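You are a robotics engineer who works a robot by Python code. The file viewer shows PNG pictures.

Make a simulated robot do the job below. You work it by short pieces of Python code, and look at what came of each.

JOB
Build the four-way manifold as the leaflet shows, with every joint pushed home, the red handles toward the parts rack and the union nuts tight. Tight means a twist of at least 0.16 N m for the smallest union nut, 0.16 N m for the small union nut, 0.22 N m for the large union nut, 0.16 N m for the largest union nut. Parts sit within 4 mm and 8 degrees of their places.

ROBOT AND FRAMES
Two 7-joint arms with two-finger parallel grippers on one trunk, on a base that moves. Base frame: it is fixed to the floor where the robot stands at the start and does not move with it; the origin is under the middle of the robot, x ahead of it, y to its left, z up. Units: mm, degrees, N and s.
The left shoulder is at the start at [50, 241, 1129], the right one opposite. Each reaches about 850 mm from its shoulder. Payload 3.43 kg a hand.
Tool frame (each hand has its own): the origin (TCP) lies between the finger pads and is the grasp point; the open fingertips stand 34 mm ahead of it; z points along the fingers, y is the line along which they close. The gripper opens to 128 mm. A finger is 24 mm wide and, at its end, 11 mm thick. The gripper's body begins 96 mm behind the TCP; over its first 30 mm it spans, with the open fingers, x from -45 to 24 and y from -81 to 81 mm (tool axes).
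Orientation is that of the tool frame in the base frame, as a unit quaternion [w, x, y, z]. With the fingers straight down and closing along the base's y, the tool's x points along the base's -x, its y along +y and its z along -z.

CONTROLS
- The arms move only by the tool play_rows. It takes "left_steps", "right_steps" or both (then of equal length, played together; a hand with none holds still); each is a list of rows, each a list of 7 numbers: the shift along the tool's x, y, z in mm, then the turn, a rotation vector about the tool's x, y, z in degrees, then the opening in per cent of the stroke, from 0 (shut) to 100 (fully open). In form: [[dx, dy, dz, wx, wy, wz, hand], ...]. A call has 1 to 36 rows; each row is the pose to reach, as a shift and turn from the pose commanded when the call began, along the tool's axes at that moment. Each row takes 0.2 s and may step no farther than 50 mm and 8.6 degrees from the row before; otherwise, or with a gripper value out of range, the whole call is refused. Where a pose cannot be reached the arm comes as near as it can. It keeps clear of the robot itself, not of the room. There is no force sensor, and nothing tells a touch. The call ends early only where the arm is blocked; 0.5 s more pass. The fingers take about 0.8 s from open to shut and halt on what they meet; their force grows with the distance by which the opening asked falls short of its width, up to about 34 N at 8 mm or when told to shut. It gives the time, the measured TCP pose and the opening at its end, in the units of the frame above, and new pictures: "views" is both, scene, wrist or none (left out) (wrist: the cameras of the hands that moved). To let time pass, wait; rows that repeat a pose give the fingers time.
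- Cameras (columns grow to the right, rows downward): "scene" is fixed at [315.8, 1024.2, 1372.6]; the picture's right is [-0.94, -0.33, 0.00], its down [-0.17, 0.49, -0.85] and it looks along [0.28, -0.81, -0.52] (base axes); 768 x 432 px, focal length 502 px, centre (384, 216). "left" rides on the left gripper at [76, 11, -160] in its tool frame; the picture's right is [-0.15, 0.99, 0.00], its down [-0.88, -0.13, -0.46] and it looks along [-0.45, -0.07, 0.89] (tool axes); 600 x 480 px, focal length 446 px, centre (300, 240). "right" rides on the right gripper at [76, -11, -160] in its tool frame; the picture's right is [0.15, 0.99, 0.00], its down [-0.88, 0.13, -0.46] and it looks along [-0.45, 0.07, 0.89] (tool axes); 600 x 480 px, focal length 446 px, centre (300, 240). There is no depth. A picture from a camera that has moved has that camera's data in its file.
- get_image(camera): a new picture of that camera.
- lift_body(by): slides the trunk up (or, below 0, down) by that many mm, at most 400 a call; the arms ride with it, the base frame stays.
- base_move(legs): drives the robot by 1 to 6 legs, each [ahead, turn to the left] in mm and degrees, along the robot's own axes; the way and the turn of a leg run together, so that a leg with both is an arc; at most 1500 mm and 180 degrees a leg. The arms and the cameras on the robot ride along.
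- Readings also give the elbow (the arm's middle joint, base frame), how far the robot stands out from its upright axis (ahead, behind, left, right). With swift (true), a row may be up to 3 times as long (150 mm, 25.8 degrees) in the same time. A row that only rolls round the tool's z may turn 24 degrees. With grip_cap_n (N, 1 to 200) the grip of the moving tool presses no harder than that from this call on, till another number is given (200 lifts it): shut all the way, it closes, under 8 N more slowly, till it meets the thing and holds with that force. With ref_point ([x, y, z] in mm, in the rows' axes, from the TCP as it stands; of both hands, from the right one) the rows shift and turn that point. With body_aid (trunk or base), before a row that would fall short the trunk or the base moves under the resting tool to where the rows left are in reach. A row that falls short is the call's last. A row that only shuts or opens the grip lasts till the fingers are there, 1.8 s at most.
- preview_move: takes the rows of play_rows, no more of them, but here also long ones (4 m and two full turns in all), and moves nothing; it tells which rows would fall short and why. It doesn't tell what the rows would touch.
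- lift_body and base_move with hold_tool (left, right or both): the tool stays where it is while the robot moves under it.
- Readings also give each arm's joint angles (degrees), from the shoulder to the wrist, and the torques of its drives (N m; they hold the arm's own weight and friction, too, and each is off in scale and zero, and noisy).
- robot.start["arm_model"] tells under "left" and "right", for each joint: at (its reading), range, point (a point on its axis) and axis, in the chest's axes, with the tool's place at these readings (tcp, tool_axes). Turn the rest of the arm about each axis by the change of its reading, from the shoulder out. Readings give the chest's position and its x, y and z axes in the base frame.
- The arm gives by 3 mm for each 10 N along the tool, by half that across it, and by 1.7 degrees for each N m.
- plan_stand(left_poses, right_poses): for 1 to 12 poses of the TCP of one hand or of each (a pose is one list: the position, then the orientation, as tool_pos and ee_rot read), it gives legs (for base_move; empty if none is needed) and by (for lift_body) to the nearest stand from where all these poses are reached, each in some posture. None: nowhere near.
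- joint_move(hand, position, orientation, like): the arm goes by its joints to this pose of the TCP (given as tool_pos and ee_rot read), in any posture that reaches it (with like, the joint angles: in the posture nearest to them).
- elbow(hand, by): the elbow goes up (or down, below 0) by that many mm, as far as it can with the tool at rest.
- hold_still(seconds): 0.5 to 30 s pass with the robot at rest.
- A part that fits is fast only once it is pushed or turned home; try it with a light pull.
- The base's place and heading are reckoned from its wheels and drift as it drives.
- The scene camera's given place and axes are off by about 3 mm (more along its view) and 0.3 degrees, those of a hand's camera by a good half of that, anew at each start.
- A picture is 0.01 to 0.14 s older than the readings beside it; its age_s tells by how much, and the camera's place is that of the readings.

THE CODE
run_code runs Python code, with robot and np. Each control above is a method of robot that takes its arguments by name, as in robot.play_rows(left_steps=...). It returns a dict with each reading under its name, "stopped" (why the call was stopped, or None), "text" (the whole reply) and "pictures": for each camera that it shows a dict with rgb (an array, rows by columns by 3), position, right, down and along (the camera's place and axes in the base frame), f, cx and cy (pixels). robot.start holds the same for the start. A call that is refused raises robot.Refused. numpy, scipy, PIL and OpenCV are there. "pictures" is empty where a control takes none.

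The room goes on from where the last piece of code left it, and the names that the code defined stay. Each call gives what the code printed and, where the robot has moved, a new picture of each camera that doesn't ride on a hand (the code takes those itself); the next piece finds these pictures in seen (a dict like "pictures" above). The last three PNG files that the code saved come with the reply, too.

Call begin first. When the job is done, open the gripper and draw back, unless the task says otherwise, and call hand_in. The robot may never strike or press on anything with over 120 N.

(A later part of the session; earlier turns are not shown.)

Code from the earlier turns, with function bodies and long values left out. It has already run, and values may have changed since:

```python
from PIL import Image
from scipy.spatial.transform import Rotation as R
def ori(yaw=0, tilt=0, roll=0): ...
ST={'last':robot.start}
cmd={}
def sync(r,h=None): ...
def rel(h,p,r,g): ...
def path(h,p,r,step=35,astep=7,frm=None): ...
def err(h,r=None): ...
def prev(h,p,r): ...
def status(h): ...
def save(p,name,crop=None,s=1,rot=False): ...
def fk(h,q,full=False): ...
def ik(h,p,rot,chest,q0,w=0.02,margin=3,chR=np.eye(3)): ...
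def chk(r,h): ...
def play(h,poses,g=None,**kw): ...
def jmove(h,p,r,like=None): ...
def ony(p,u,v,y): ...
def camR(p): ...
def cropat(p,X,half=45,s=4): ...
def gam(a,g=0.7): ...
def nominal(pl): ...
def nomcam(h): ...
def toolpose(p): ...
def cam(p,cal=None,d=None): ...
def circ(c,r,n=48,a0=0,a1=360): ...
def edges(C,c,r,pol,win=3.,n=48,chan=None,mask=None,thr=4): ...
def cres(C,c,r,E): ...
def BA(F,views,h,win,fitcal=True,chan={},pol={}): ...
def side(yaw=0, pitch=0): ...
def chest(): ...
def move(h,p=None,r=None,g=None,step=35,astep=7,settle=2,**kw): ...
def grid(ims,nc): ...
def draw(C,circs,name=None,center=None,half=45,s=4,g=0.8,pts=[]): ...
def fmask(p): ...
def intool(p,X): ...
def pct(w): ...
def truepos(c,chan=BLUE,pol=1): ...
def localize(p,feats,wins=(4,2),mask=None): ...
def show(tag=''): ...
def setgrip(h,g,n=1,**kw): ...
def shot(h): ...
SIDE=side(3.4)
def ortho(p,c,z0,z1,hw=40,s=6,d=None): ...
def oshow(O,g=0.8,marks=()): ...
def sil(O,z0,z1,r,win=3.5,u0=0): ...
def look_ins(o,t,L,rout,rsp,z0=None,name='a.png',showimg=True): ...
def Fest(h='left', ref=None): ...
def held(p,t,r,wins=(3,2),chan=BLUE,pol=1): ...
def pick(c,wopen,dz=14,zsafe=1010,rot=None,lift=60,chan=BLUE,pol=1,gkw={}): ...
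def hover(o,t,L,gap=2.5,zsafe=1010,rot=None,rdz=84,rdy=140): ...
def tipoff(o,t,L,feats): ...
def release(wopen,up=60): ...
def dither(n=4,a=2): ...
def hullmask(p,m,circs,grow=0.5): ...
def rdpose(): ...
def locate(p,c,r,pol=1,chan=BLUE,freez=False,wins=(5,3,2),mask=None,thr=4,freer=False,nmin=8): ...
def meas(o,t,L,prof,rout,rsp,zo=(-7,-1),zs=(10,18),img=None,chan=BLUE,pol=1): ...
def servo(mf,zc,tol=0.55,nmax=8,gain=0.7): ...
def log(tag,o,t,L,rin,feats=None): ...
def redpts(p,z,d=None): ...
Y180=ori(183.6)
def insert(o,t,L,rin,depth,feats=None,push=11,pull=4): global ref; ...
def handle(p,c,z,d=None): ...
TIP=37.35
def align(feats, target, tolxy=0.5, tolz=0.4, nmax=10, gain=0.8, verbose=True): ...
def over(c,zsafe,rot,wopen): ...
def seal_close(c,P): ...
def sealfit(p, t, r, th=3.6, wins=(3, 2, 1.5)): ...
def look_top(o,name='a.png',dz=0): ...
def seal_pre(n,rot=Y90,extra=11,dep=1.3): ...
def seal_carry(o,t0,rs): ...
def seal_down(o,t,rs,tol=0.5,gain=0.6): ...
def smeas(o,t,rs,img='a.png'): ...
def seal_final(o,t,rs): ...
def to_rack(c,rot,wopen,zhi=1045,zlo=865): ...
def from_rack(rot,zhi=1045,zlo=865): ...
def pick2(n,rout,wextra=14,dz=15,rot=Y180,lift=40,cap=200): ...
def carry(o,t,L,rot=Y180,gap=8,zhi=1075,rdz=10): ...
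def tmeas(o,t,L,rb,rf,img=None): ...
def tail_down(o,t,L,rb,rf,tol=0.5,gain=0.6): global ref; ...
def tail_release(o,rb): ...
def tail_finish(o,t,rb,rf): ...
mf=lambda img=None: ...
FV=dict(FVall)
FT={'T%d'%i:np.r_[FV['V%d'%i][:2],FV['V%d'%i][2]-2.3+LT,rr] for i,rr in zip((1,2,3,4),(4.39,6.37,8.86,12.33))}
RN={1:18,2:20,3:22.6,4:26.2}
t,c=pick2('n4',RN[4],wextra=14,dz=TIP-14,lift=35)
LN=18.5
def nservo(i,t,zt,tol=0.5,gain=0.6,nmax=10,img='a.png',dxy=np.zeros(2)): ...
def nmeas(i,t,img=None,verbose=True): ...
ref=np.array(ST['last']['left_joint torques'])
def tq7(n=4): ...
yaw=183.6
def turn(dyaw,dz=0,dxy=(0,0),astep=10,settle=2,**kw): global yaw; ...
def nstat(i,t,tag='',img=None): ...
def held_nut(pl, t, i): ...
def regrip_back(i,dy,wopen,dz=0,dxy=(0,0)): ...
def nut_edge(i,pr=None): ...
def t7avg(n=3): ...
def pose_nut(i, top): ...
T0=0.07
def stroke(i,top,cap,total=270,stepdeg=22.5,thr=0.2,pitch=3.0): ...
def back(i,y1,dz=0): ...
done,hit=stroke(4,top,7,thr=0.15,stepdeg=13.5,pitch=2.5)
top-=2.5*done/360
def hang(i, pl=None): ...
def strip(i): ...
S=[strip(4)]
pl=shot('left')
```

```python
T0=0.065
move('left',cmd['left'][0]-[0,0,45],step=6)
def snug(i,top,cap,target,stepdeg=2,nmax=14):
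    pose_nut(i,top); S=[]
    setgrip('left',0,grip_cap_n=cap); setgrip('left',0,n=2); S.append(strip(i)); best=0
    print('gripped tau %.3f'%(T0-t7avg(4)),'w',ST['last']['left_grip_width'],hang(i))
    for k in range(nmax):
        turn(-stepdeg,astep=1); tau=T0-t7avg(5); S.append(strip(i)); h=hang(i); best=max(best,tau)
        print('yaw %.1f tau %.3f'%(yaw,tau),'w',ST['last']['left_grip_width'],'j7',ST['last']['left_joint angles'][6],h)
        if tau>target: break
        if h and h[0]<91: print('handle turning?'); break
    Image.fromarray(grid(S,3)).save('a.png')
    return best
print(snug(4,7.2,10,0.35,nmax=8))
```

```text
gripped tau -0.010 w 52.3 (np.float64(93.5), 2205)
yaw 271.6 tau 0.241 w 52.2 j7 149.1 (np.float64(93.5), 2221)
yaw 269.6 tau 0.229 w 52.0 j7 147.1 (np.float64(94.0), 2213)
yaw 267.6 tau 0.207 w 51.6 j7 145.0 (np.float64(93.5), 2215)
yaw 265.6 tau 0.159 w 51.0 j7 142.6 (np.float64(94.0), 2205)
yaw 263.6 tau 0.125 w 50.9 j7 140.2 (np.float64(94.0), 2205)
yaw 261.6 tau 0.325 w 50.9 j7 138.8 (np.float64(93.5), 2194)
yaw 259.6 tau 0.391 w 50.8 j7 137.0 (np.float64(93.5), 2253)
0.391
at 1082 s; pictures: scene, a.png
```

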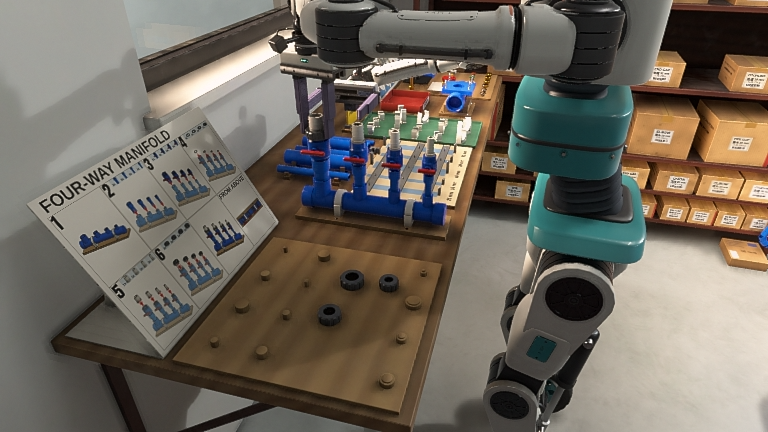

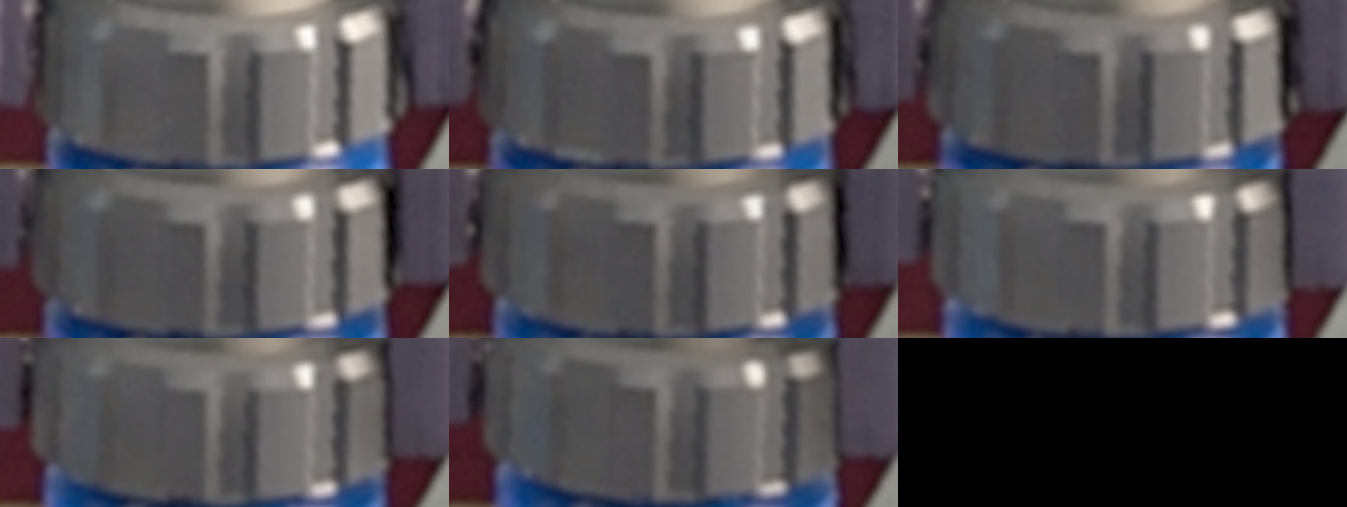

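```python
def nut_release(i):
    turn(0.6,astep=1); setgrip('left',pct(2*RN[i]+10),n=2)
    move('left',cmd['left'][0]+[0,0,50],step=6,settle=0)
    pl=shot('left'); X,n,e=locate(pl,FT['T%d'%i],FT['T%d'%i][3],chan=None); print('tail',X-FT['T%d'%i][:3],n,e,'edge',nut_edge(i),'handle',hang(i,pl))
    move('left',[cmd['left'][0][0],cmd['left'][0][1],1075],Y180)
nut_release(4)
def nut_on(i):
    global ref,yaw
    t,c=pick2('n%d'%i,RN[i],wextra=14,dz=TIP-14,lift=35); yaw=183.6
    o=FT['T%d'%i]; tg=carry(o,t,LN,gap=8,zhi=1075,rdz=-25); ref=np.array(ST['last']['left_joint torques'])
    d=nservo(i,t,24,tol=1.0,img=None)
    d=nservo(i,t,6,img='c.png')
    return t,d
def nut_lower(i,t):
    global ref
    ref=np.array(ST['last']['left_joint torques']); d,du=nmeas(i,t)
    dv=(FV['V%d'%i]-FT['T%d'%i])[:2]
    for zt in (-2,-9,-15,-19,-22,-25,-26.5):
        if abs(du-d[0])<2: d[0]=(d[0]+du)/2
        if zt<-12: d[:2]-=dv*0.7
        move('left',cmd['left'][0]-[d[0]*.5,d[1]*.5,d[2]-zt],step=1.5); d,du=nmeas(i,t,'a.png')
        if d[2]-zt>2.0 and Fest(ref=ref)[2]<-3: print('contact'); break
    return d
t,d=nut_on(3)
```

```text
tail [1.8  1.04 0.  ] 72 0.11 edge (-15.62, 49.38) handle (np.float64(93.5), 1562)
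  align [-0.45  0.84 -0.12] 3
  align [-1.58 -0.26 -0.4 ] 3
  align [-0.52  0.2  -0.24] 3
closed 44.5 [ 0.55 -0.34 23.18] 2
lifted 44.5 [ 0.44 -0.37 23.18]
  nut-T [ 1.   -0.53 25.96] top-rim 64.31 n 2 side [-1.23, 20.74, -0.9, 21.96] du -0.03 read [ 0.8  -0.64 25.91] ez -0.5 F [0. 0. 0.]
  nut-T [-0.01 -0.51 23.6 ] top-rim 61.95 n 1 side [-1.53, 20.77, -1.99, 21.2] du -0.82 read [-0.23 -0.12 24.06] ez -1.5 F [-0.4  0.2  0.8]
  nut-T [-0.01 -0.51 23.6 ] top-rim 61.94 n 1 side [-1.55, 20.76, -1.99, 21.21] du -0.80 read [-0.23 -0.12 24.06] ez -1.5 F [-0.4  0.2  0.8]
  nut-T [0.25 0.25 7.27] top-rim 45.61 n 2 side [-0.96, 20.75, -0.31, 23.23] du 0.29 read [0.7  1.02 7.4 ] ez -0.3 F [-0.7  0.7  0.9]
at 1117 s; pictures: scene, b.png, c.png
```

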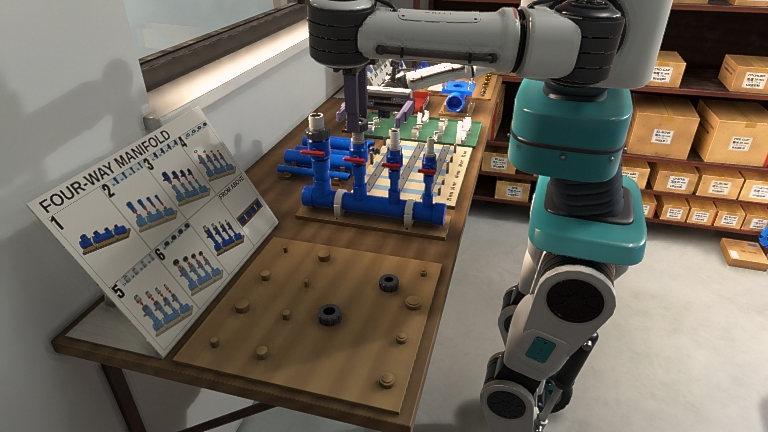

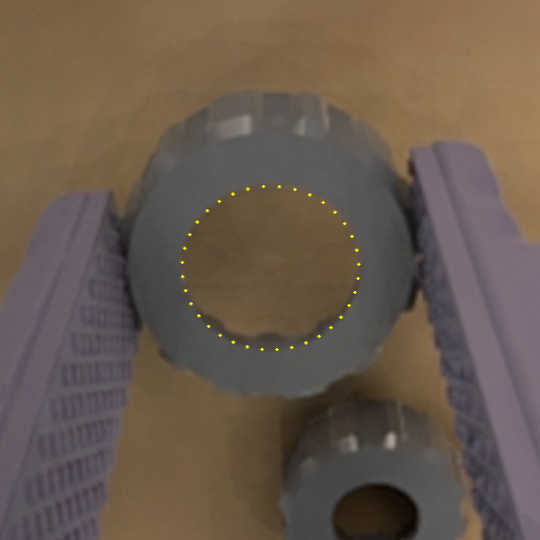

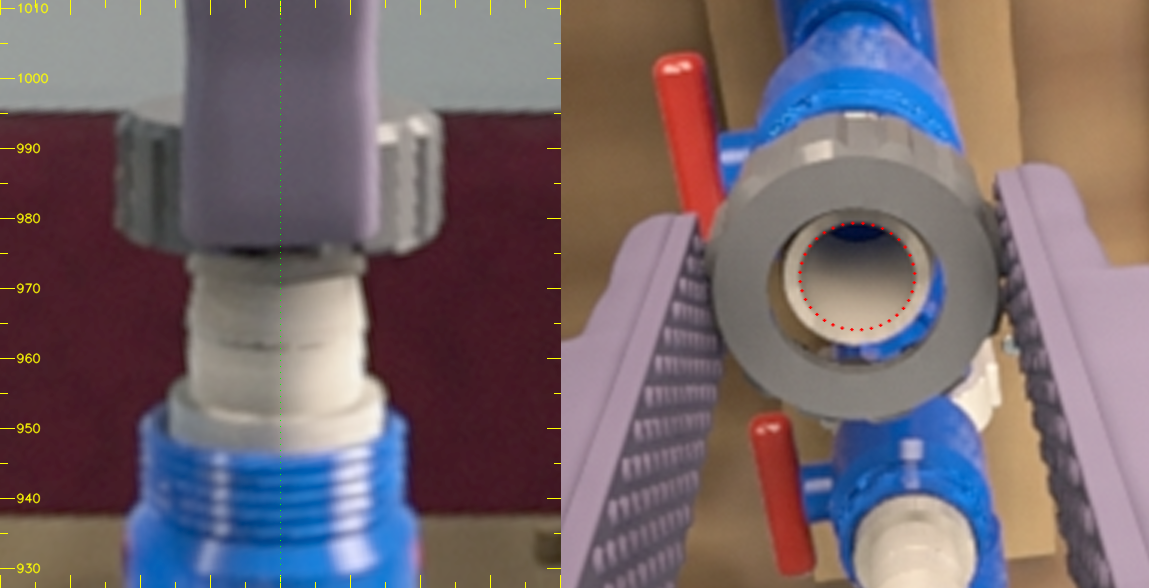

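```python
FT4=FT.pop('T4')
d=nut_lower(3,t)
```

```text
nut-T [0.24 0.25 7.26] top-rim 45.61 n 2 side [-0.97, 20.74, -0.31, 23.24] du 0.30 read [0.7  1.02 7.4 ] ez -0.3 F [0. 0. 0.]
  nut-T [ 0.47 -0.93 -3.8 ] top-rim 34.54 n 1 side [-0.89, 20.76, 0.13, 23.3] du 0.66 read [ 1.37 -0.77 -3.2 ] ez -2.1 F [-0.2 -0.7  0.4]
  nut-T [-0.18  0.34 -8.45] top-rim 29.90 n 1 side [-1.09, 20.74, -0.74, 23.23] du -0.01 read [ 0.7   1.57 -7.81] ez -1.5 F [-0.2 -0.9  0.8]
  nut-T [ -0.71   0.88 -15.39] top-rim 22.95 n 1 side [-1.1, 20.74, -1.09, 23.21] du -0.35 read [ -0.3    2.27 -14.6 ] ez -1.9 F [-0.4 -0.9 -0.9]
  nut-T [  0.01  -0.3  -19.24] top-rim 19.10 n 1 side [-1.26, 20.74, -0.69, 23.24] du 0.21 read [ -0.09   0.81 -17.79] ez -2.1 F [-0.6  0.   0.5]
  nut-T [ -0.38  -0.29 -22.31] top-rim 16.03 n 1 side [-1.18, 20.79, -0.73, 23.25] du 0.09 read [ -1.17   0.55 -21.07] ez -2.5 F [-0.3 -1.1 -0.4]
  nut-T [ -0.98   0.09 -24.92] top-rim 13.42 n 1 side [-0.87, 20.72, -1.1, 23.25] du -0.59 read [ -0.53   0.69 -23.79] ez -2.4 F [ 0.5 -1.8 -0.2]
  nut-T [ -0.96   0.09 -24.89] top-rim 13.45 n 1 side [-1.07, 20.83, -1.22, 23.19] du -0.51 read [ -0.41   0.8  -23.78] ez -0.8 F [ 2.  -1.  -4.3]
at 1125 s; pictures: scene, a.png
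```

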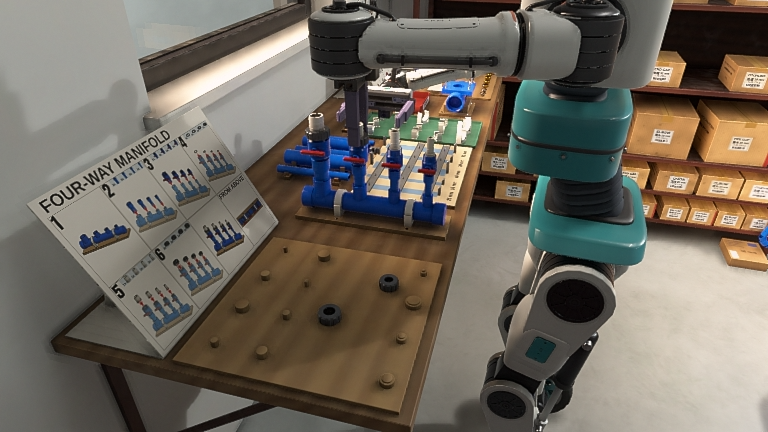

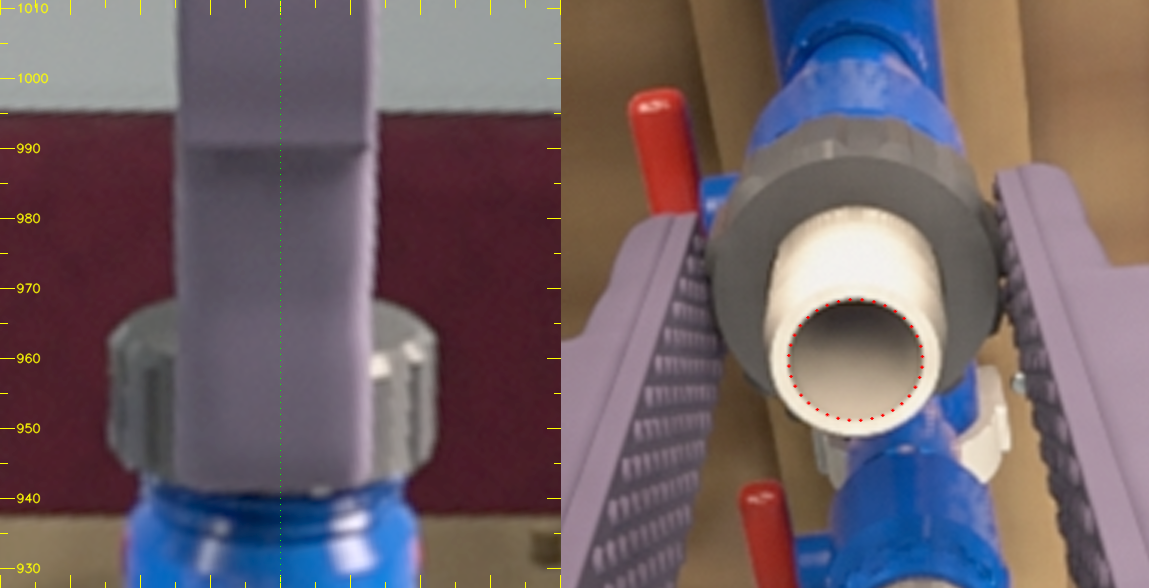

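```python
def first_stroke(i,t,total,pre=2):
    setgrip('left',0,grip_cap_n=15,n=3)
    move('left',cmd['left'][0]-[0,0,pre],step=1)
    for k in range(int(round(total/30))):
        turn(-30,dz=-0.21,astep=8); tau=T0-ST['last']['left_joint torques'][6]; print(round(tau,2),end=' ')
        if tau>0.25: raise RuntimeError('torque early')
    print(); nstat(i,t)
    move('left',cmd['left'][0]+[0,0,2.5])
    back(i,93.6); e=nut_edge(i); print('edge',e); return e
def rundown(i,top,y0,total,cap=8,n=5):
    for k in range(n):
        back(i,y0)
        done,hit=stroke(i,top,cap,total=total,thr=0.15,stepdeg=total/round(total/(20 if top>9.3 else 12)),pitch=2.5); top-=2.5*done/360
        if hit: print('seated at yaw',yaw,'top',top); return top,True
        back(i,93.6); print('edge',nut_edge(i),round(top,2))
    return top,False
e=first_stroke(3,t,180)
top,hit=rundown(3,13.0,263.6,240,n=2); nstat(3,t,img='a.png')
```

```text
0.03 0.03 0.04 0.01 0.07 0.04 
 yaw 4 top-rim 13.41 xy [-0.23 -0.51] n 2 e [ 0.73 -0.78  2.45] eyaw 0.45 t7 0.03 w 44.7 rib 14.3 j7 -101.3
edge (-10.62, 47.0)
stroke 240.0 [-0.02, 0.06, -0.05, -0.05, -0.07, -0.04, -0.01, -0.07, -0.08, -0.04, -0.04, -0.04] w 45.4 err (array([ 1.12,  0.49, -1.17]), array([-0.11, -0.02,  0.17]))
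edge (-12.0, 45.62) 11.33
stroke 240.0 [-0.05, -0.05, 0.07, -0.04, -0.02, 0.04, 0.07, 0.07, -0.05, -0.04, -0.07, -0.01] w 45.4 err (array([ 0.8 , -0.4 , -0.95]), array([-0.14,  0.09,  0.05]))
edge (-12.75, 44.38) 9.67
 yaw 94 top-rim 8.41 xy [-1.16  0.83] n 2 e [-1.04  0.48 -3.88] eyaw -0.34 t7 0.03 w 55.5 rib 12.9 j7 -11.4
at 1183 s; pictures: scene, a.png
```

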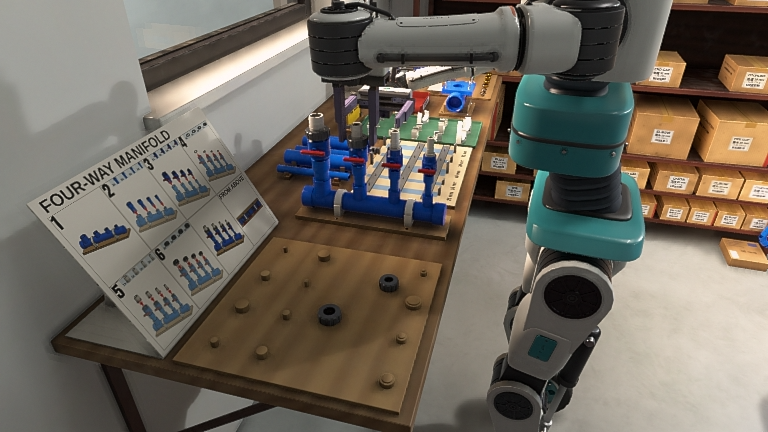

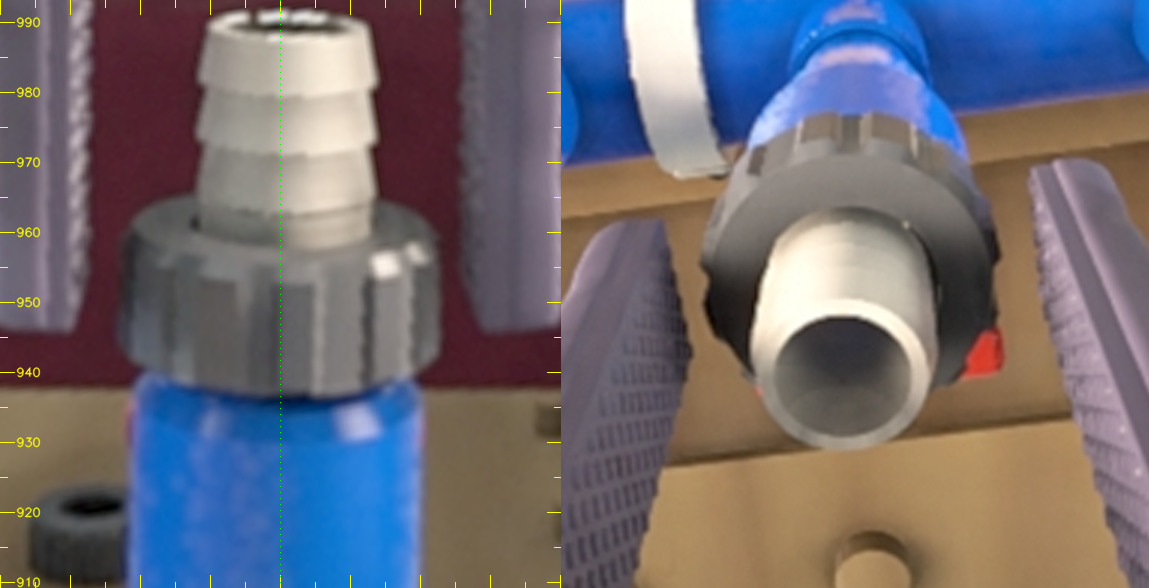

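```python
def rundown(i,top,y0,total,cap=8,n=5,pitch=2.0):
    for k in range(n):
        back(i,y0)
        done,hit=stroke(i,top,cap,total=total,thr=0.15,stepdeg=total/round(total/(20 if top>10.9 else 12)),pitch=pitch); top-=pitch*done/360
        if hit: print('seated at yaw',yaw,'top',top); return top,True
        back(i,93.6); print('edge',nut_edge(i),round(top,2))
    return top,False
top,hit=rundown(3,10.3,263.6,240,n=3); nstat(3,t,img='a.png')
```

```text
stroke 240.0 [0.01, -0.08, 0.06, 0.07, 0.07, 0.01, -0.07, -0.05, -0.08, 0.01, 0.09, 0.07, 0.07, 0.01, 0.04, -0.04, -0.05, -0.04, -0.04, 0.07] w 45.6 err (array([ 2.44, -0.96, -1.54]), array([ 0.15,  0.38, -0.17]))
edge (-15.62, 41.88) 8.97
stroke 240.0 [-0.05, -0.08, -0.04, -0.04, 0.03, -0.04, -0.02, -0.02, 0.04, 0.01, 0.03, 0.07, 0.09, 0.11, -0.02, 0.12, 0.15, 0.13, 0.14, 0.12] w 45.2 err (array([ 2.62,  1.13, -0.59]), array([-0.25,  0.07,  0.17]))
edge (-16.12, 41.0) 7.63
stroke 84.0 [0.12, 0.12, 0.04, 0.12, 0.11, 0.07, 0.17] w 45.1 err (array([ 0.79,  0.47, -1.71]), array([0.23, 0.23, 0.4 ]))
seated at yaw 179.60000000000002 top 7.166666666666667
 yaw 180 top-rim 7.48 xy [-0.58 -0.39] n 1 e [-0.75 -0.04 -2.17] eyaw 0.43 t7 -0.05 w 45.1 rib 11.0 j7 74.6
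at 1254 s; pictures: scene, a.png
```

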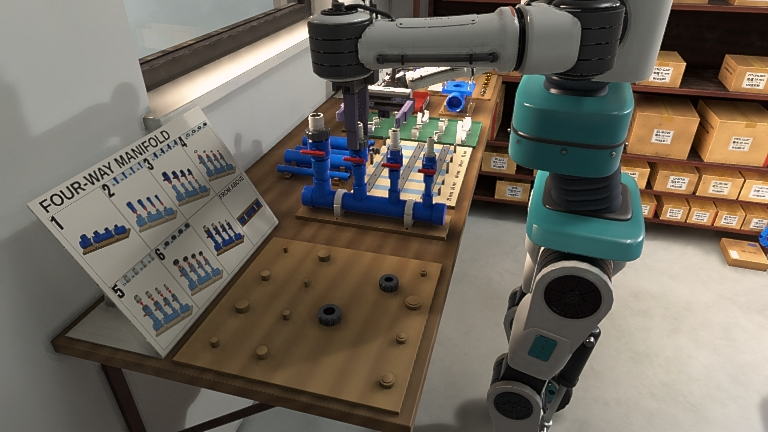

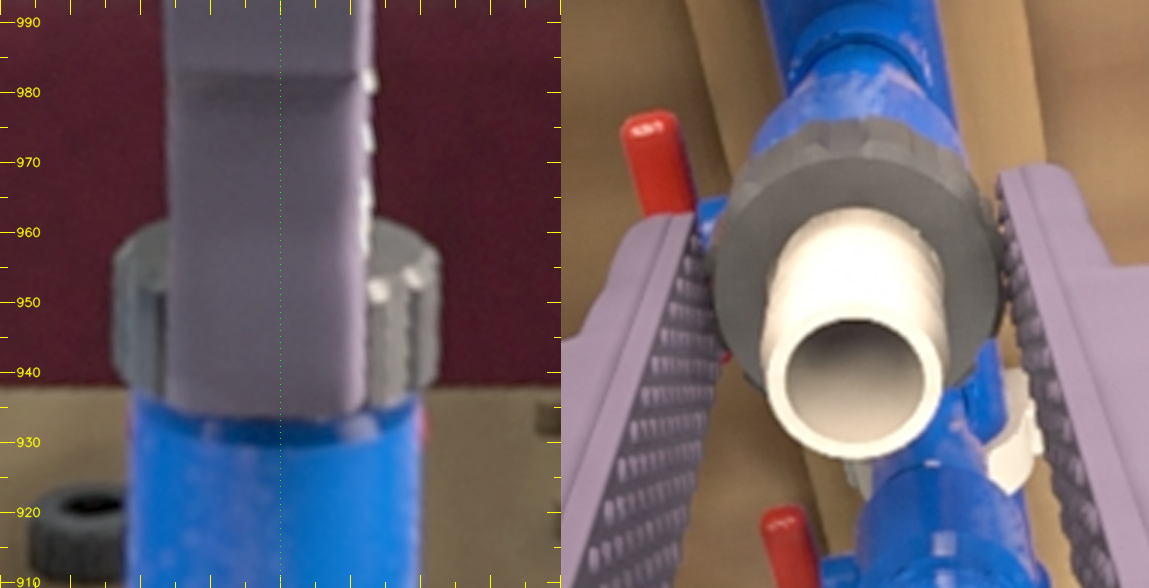

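```python
back(3,263.6); print('zero',t7avg(8))
print(snug(3,7.2,20,0.38,stepdeg=2.5,nmax=11))
```

```text
zero 0.07
gripped tau -0.012 w 45.3 (np.float64(93.0), 1899)
yaw 261.1 tau 0.161 w 45.3 j7 156.3 (np.float64(92.0), 1897)
yaw 258.6 tau 0.115 w 45.3 j7 153.8 (np.float64(92.0), 1889)
yaw 256.1 tau 0.159 w 45.3 j7 151.0 (np.float64(92.0), 1894)
yaw 253.6 tau 0.147 w 45.3 j7 148.8 (np.float64(91.0), 1890)
yaw 251.1 tau 0.179 w 45.3 j7 146.1 (np.float64(90.5), 1894)
handle turning?
0.17900000000000002
at 1280 s; pictures: scene, a.png
```

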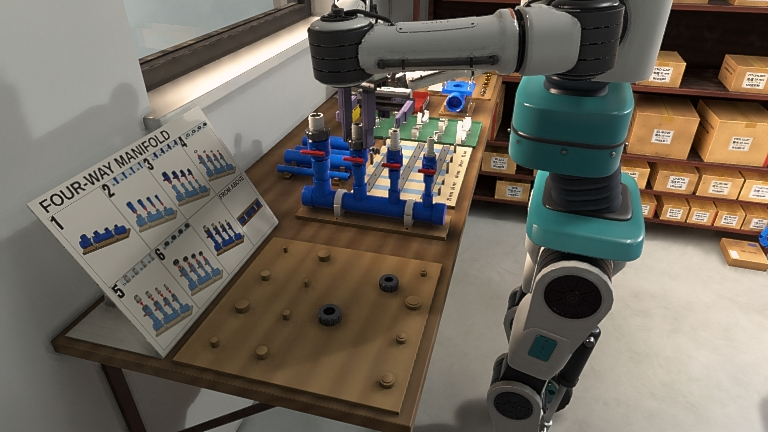

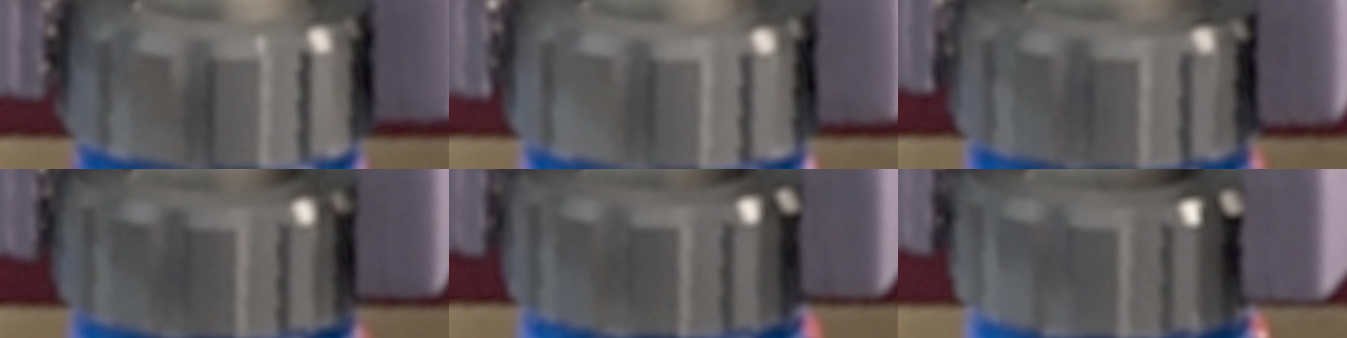

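```python
turn(0.5,astep=1); setgrip('left',pct(2*RN[3]+10),n=2); turn(263.6-yaw,astep=10)
print('handle',hang(3))
def hold_pose(i,back_=0,dyaw=0,dx=0,pitch=10):
    V=FV['V%d'%i]; rot=side(3.6+dyaw,pitch); zc=V[2]+3.35-{1:31,2:32,3:34,4:37}[i]
    ax=np.array([V[0],V[1],zc])+side(3.6).apply([0,dx,0])
    return ax-rot.apply([0,0,22+back_]),rot
p,r=hold_pose(3,70)
setgrip('right',pct(58),n=2)
print(prev('right',p,r)); 
move('right',p,r,step=12); status('right')
p,r=hold_pose(3,42); move('right',p,r,step=5); status('right')
pr=shot('right'); save(pr,'a.png',s=2); save(shot('left'),'b.png',s=1.5)
```

```text
handle (np.float64(91.0), 1914)
every row is in reach
right pos [693.7, 14.7, 936.0] err [-1.4  -0.11  1.59] [-0.05  0.02 -0.09] w 57.9 q [42.1, 39.8, -62.5, 78.7, -37.6, 59.2, -98.9] tq [11.74, 3.53, 5.67, 3.45, 0.98, 0.21, 0.01] elb [455.7, -363.3, 1052.4]
right pos [693.7, 42.3, 929.0] err [ 0.33 -0.03 -0.55] [0.07 0.03 0.02] w 57.9 q [42.1, 36.5, -63.5, 78.4, -39.3, 56.4, -98.3] tq [11.11, 2.25, 5.62, 4.06, 0.99, 0.09, -0.03] elb [461.8, -351.5, 1045.8]
at 1287 s; pictures: scene, a.png, b.png
```

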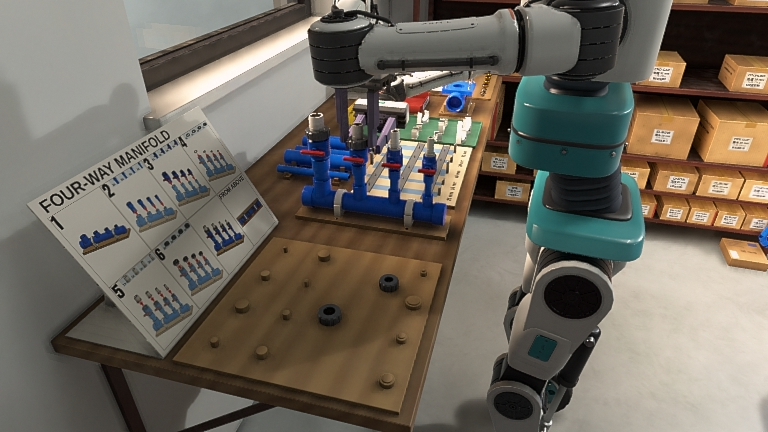

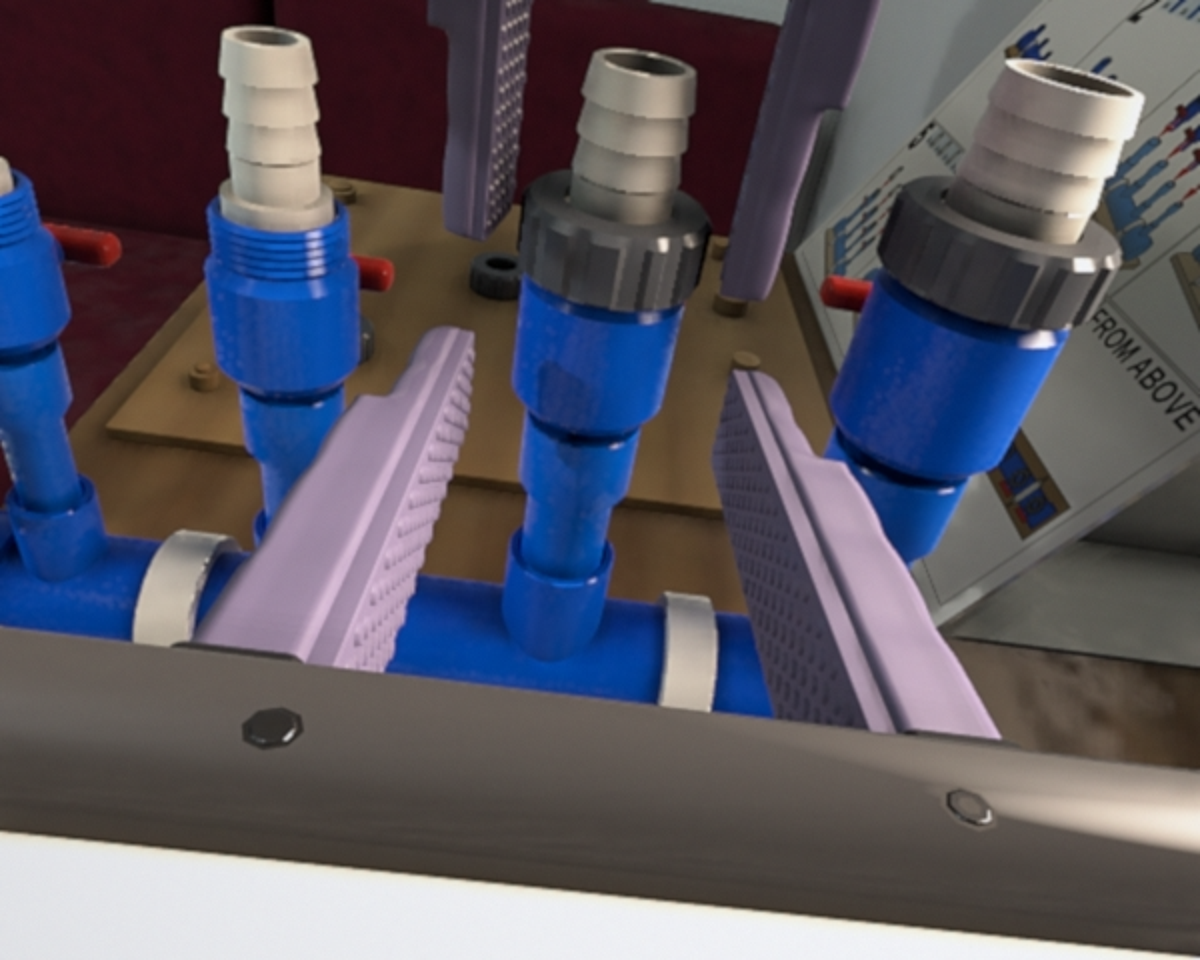

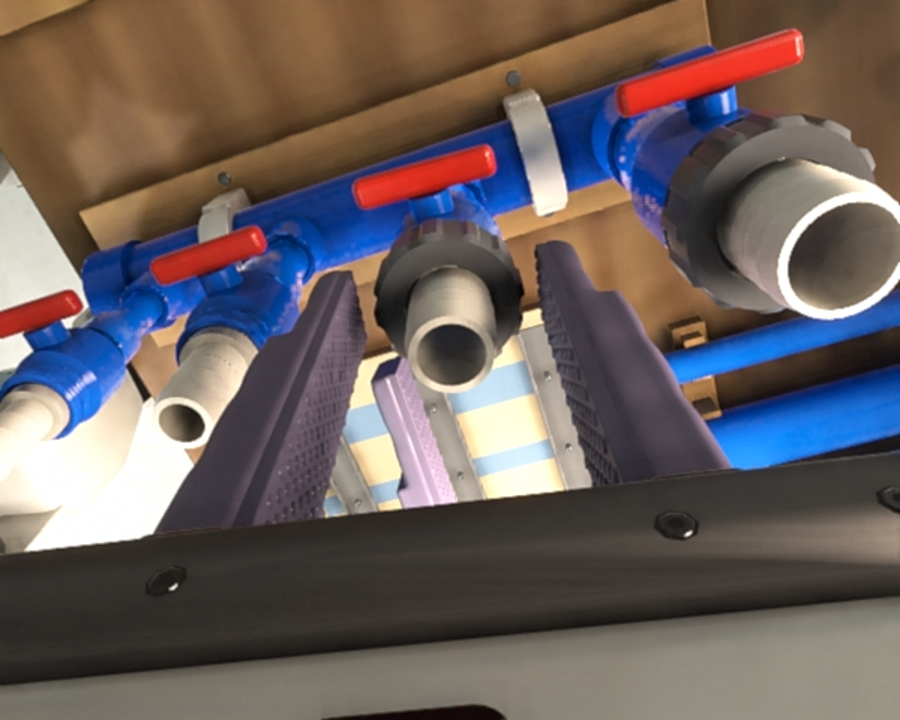

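```python
def hold_center(i,img='a.png'):
    # lateral offset of the valve body from the middle of the right fingers, both from the right picture
    V=FV['V%d'%i]; pr=shot('right'); C=cam(pr); P,Rt=pr['T']; zc=V[2]+3.35-{1:31,2:32,3:34,4:37}[i]
    O=ortho(pr,V,V[2]-50,V[2]+20,s=8,hw=45); rb=V[3]+5
    a=sil(O,zc+3,zc+9,rb,win=2.5)
    # tool centre line at the valve
    X=P+Rt.apply([0,0,22]); u=(X-V[:3])@O['ax']
    print('valve u',[float(x) for x in a],'tool u %.2f'%u,'w',pr['w'])
    if img: Image.fromarray(oshow(O)).save(img)
    return O,a,u
p,r=hold_pose(3,0,dyaw=-2.6); move('right',p,r,step=4); status('right')
O,a,u=hold_center(3); save(shot('right'),'b.png',s=2)
```

```text
right pos [690.4, 83.0, 921.6] err [ 0.61 -0.57 -0.65] [ 0.19  0.02 -0.14] w 57.9 q [40.8, 32.8, -64.9, 80.6, -41.9, 48.6, -96.4] tq [11.41, 1.56, 5.26, 4.47, 0.86, 0.16, 0.04] elb [466.7, -331.9, 1032.4]
valve u [-0.79, 20.58] tool u 0.64 w 57.9
at 1290 s; pictures: scene, a.png, b.png
```

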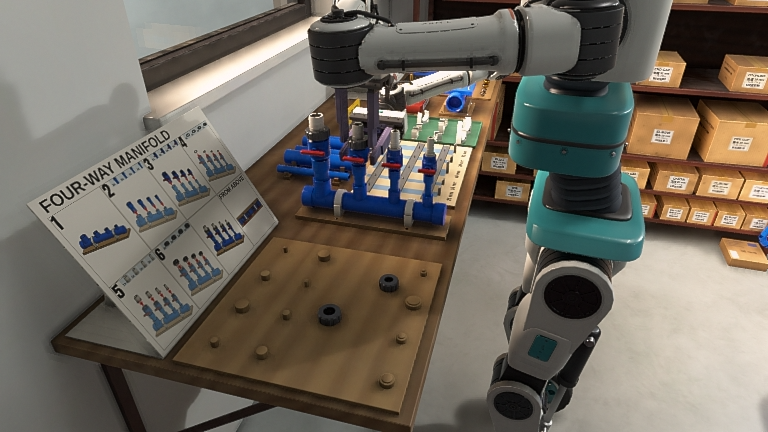

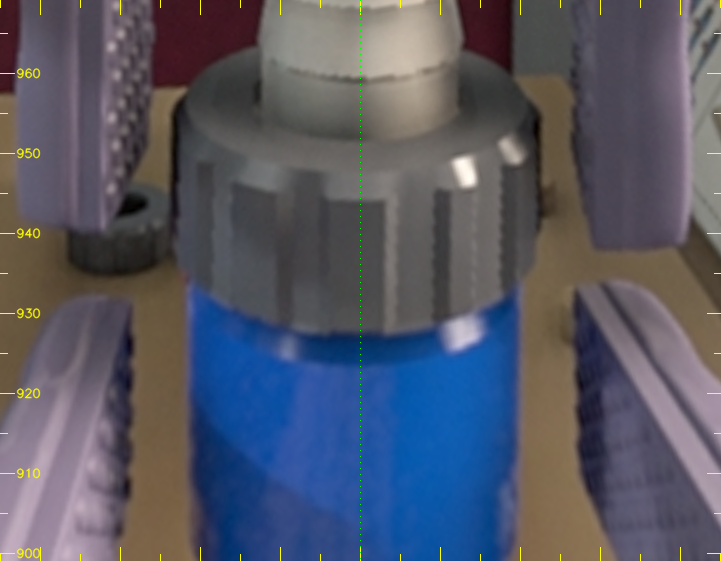

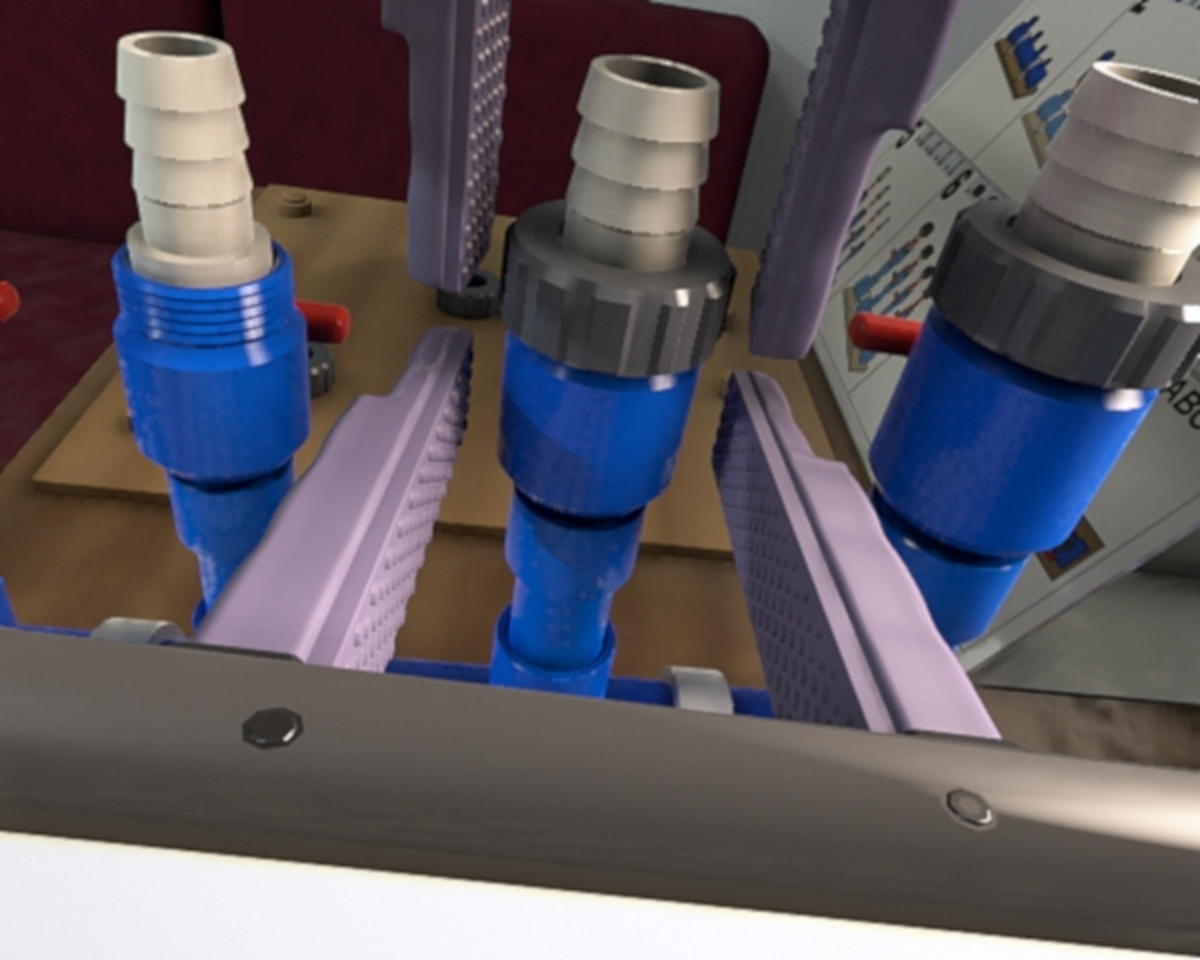

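```python
setgrip('right',0,grip_cap_n=200); setgrip('right',0,n=2); status('right'); print('handle',hang(3))
def hold_turn(i,da):
    p0,r0=cmd['right']; ax=p0+r0.apply([0,0,22]); n=int(np.ceil(abs(da)/0.7)); ps=[]
    for k in range(1,n+1):
        Rz=R.from_euler('z',da*k/n,degrees=True); ps.append((ax+Rz.apply(p0-ax),Rz*r0))
    play('right',ps+[ps[-1]]*2)
hold_turn(3,2.6); status('right'); print('handle',hang(3))
```

```text
right pos [688.7, 84.0, 921.1] err [-1.09  0.43 -1.15] [ 0.02 -0.01  0.15] w 39.8 q [40.8, 32.9, -64.9, 80.7, -41.9, 48.6, -96.4] tq [11.48, 1.59, 5.31, 4.29, 0.83, 0.05, 0.09] elb [466.7, -331.9, 1032.4]
handle (np.float64(91.0), 1916)
right pos [690.2, 84.5, 922.3] err [-0.57  0.89  0.05] [-0.17  0.25  0.  ] w 39.8 q [42.2, 31.6, -65.2, 77.9, -41.8, 52.1, -96.5] tq [13.95, 1.89, 7.23, 3.08, 1.07, -0.17, -0.16] elb [471.7, -323.9, 1036.3]
handle (np.float64(93.0), 1907)
at 1293 s; pictures: scene
```

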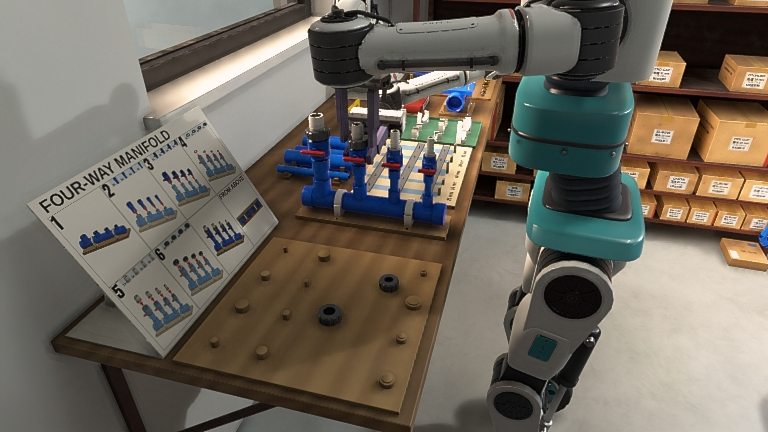

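```python
print(snug(3,7.2,24,0.38,stepdeg=3,nmax=11)); status('right')
```

```text
gripped tau 0.018 w 44.2 (np.float64(93.5), 1906)
yaw 260.6 tau 0.221 w 44.2 j7 155.5 (np.float64(93.0), 1904)
yaw 257.6 tau 0.269 w 44.5 j7 153.1 (np.float64(93.0), 1902)
yaw 254.6 tau 0.251 w 44.6 j7 149.7 (np.float64(93.0), 1892)
yaw 251.6 tau 0.233 w 44.6 j7 146.6 (np.float64(93.0), 1890)
yaw 248.6 tau 0.243 w 45.0 j7 143.7 (np.float64(93.0), 1890)
yaw 245.6 tau 0.243 w 45.0 j7 140.5 (np.float64(93.0), 1921)
yaw 242.6 tau 0.259 w 45.0 j7 137.3 (np.float64(93.0), 1927)
yaw 239.6 tau 0.201 w 45.0 j7 134.6 (np.float64(93.0), 1883)
yaw 236.6 tau 0.247 w 44.9 j7 131.4 (np.float64(93.0), 1884)
yaw 233.6 tau 0.257 w 44.6 j7 128.7 (np.float64(92.5), 1855)
yaw 230.6 tau 0.293 w 44.7 j7 125.8 (np.float64(93.0), 1842)
0.293
right pos [690.1, 84.4, 922.2] err [-0.67  0.79 -0.05] [ 0.01  0.19 -0.17] w 39.8 q [42.2, 31.6, -65.2, 77.9, -41.8, 52.1, -96.7] tq [13.64, 2.03, 6.92, 3.47, 1.22, -0.49, -0.3] elb [472.8, -326.5, 1037.4]
at 1333 s; pictures: scene, a.png
```

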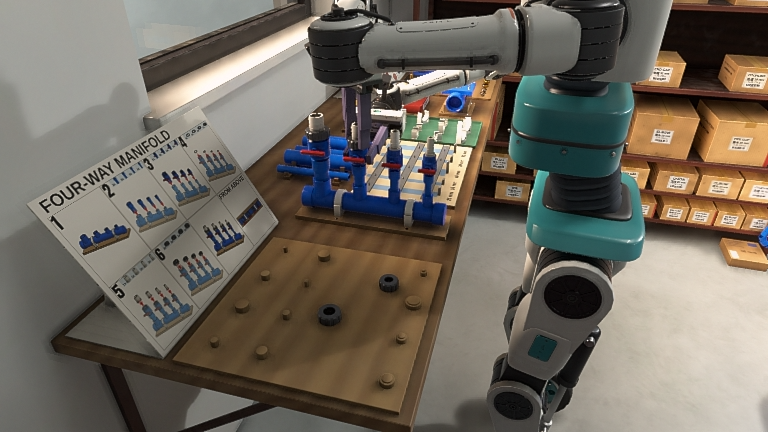

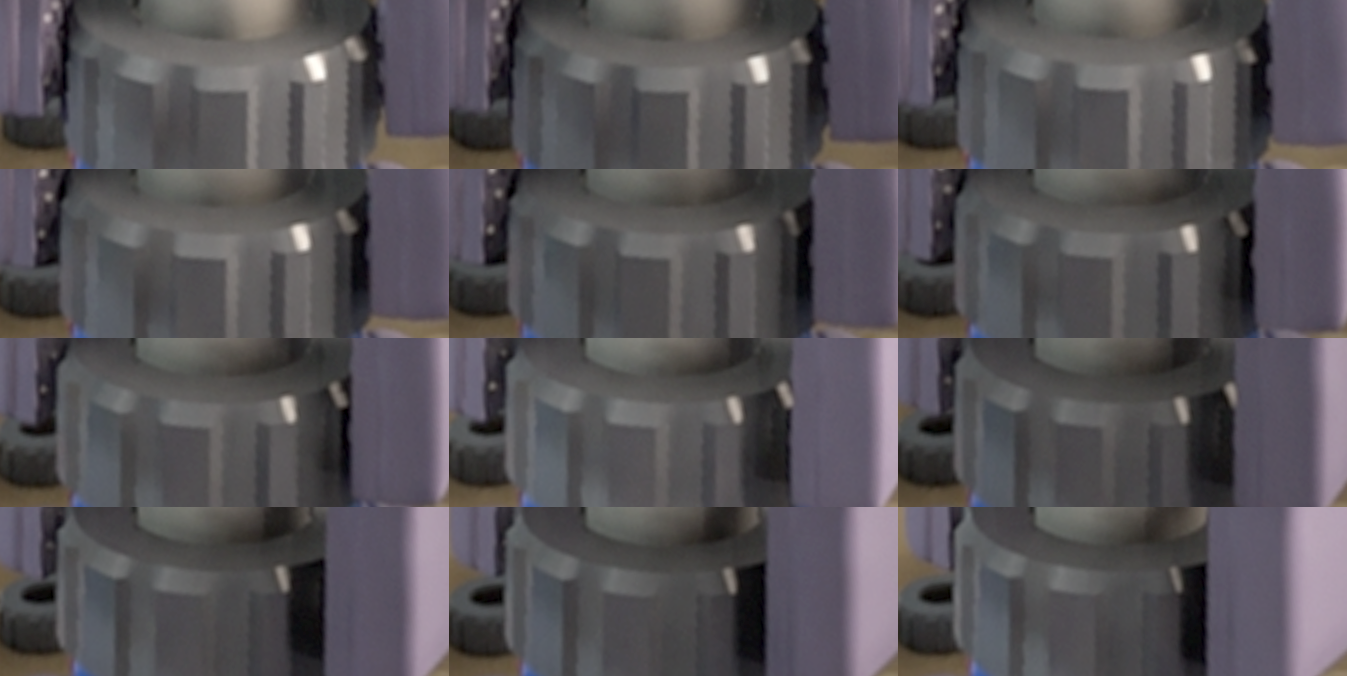

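```python
turn(0.5,astep=1); back(3,263.6); print('zero',t7avg(8))
print(snug(3,7.2,200,0.42,stepdeg=3,nmax=14)); status('right')
```

```text
zero 0.060000000000000005
gripped tau -0.027 w 44.4 (np.float64(93.0), 1896)
yaw 260.6 tau 0.289 w 44.6 j7 156.1 (np.float64(93.0), 1894)
yaw 257.6 tau 0.263 w 43.9 j7 152.9 (np.float64(93.0), 1889)
yaw 254.6 tau 0.277 w 43.8 j7 149.8 (np.float64(93.0), 1888)
yaw 251.6 tau 0.351 w 43.7 j7 146.7 (np.float64(92.5), 1879)
yaw 248.6 tau 0.307 w 43.7 j7 143.8 (np.float64(92.5), 1868)
yaw 245.6 tau 0.361 w 43.7 j7 141.3 (np.float64(92.5), 1917)
yaw 242.6 tau 0.433 w 43.7 j7 137.9 (np.float64(92.5), 1909)
0.433
right pos [689.8, 84.3, 922.2] err [-0.97  0.69 -0.05] [ 0.18  0.   -0.32] w 39.8 q [41.9, 31.8, -65.0, 78.2, -41.7, 51.8, -96.9] tq [13.21, 1.87, 7.88, 3.05, 1.2, -0.49, -0.24] elb [470.9, -326.5, 1036.3]
at 1364 s; pictures: scene, a.png
```

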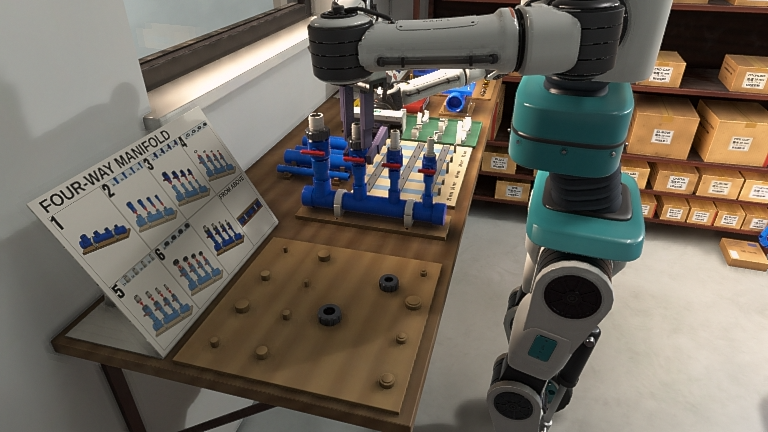

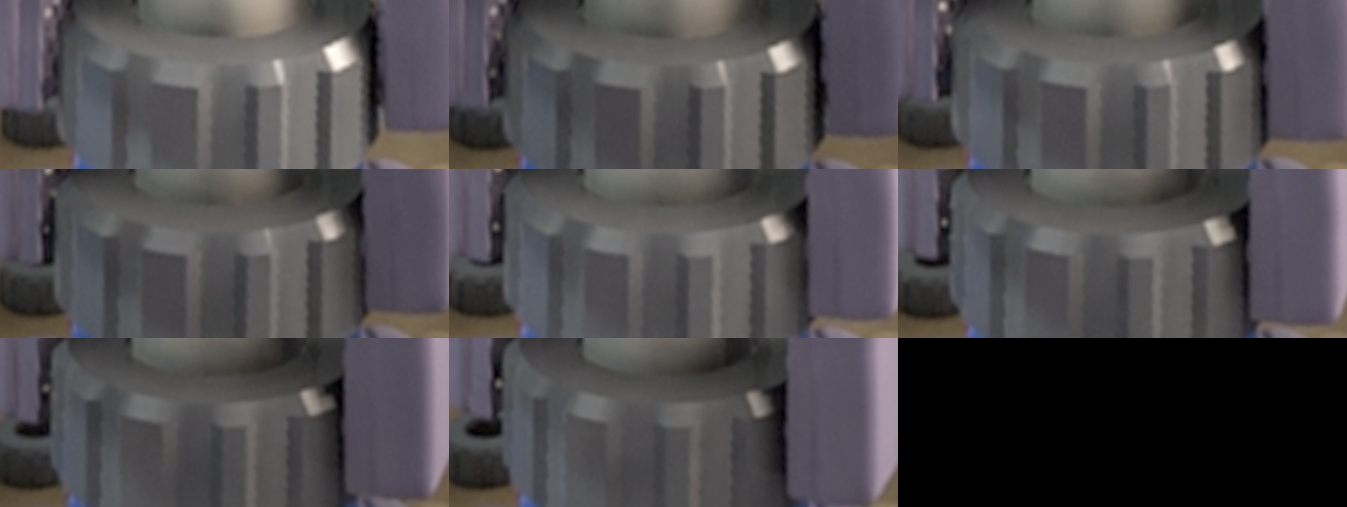

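```python
def hold_release(i,y0):
    turn(0.7,astep=1); back(i,y0); h=hang(i); print('handle',h)
    if h and abs(h[0]-93.6)>0.9: hold_turn(i,float(np.clip(93.6-h[0],-5,5))); print('handle',hang(i))
    setgrip('right',pct(2*(FV['V%d'%i][3]+5)+16),n=2); print('handle free',hang(i))
    p0,r0=cmd['right']; move('right',p0-r0.apply([0,0,45]),step=5,settle=0); move('right',p0-r0.apply([0,0,100]),step=14,settle=0)
    V=FV['V%d'%i]; move('right',[V[0]+15,V[1]-130,V[2]+13],SIDE,g=100)
hold_release(3,263.6)
nut_release(3); FT3=FT.pop('T3')
t,d=nut_on(2)
```

```text
handle (np.float64(93.0), 1903)
handle free (np.float64(92.5), 1910)
tail [-0.18  0.53  0.  ] 72 0.19 edge (-17.0, 40.62) handle (np.float64(92.5), 1340)
  align [-0.58  0.12 -1.45] 2
  align [-1.57  0.48 -3.01] 1
  align [-0.23 -0.25 -0.81] 1
  align [-0.11 -0.4   0.41] 1
closed 39.5 [ 0.09 -0.39 23.8 ] 0
lifted 39.5 [ 0.02 -0.18 23.8 ]
  nut-T [ 1.66 -0.77 24.4 ] top-rim 62.38 n 2 side [-0.93, 18.23, 0.46, 19.96] du 1.33 read [ 1.66 -0.46 24.04] ez -2.1 F [0. 0. 0.]
  nut-T [ 0.59 -0.18 24.49] top-rim 62.47 n 2 side [-0.86, 18.25, -0.66, 19.9] du 0.14 read [ 0.33  0.03 24.26] ez -1.7 F [ 0.2 -0.3 -0.6]
  nut-T [ 0.57 -0.17 24.47] top-rim 62.45 n 2 side [-0.87, 18.24, -0.65, 19.91] du 0.16 read [ 0.33  0.03 24.26] ez -1.7 F [ 0.2 -0.3 -0.6]
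  nut-T [-0.15 -0.31  4.82] top-rim 42.80 n 2 side [-1.02, 18.24, -0.44, 20.62] du 0.52 read [-0.03 -0.32  4.5 ] ez -2.9 F [-0.4  1.   0.9]
at 1407 s; pictures: scene, b.png, c.png
```

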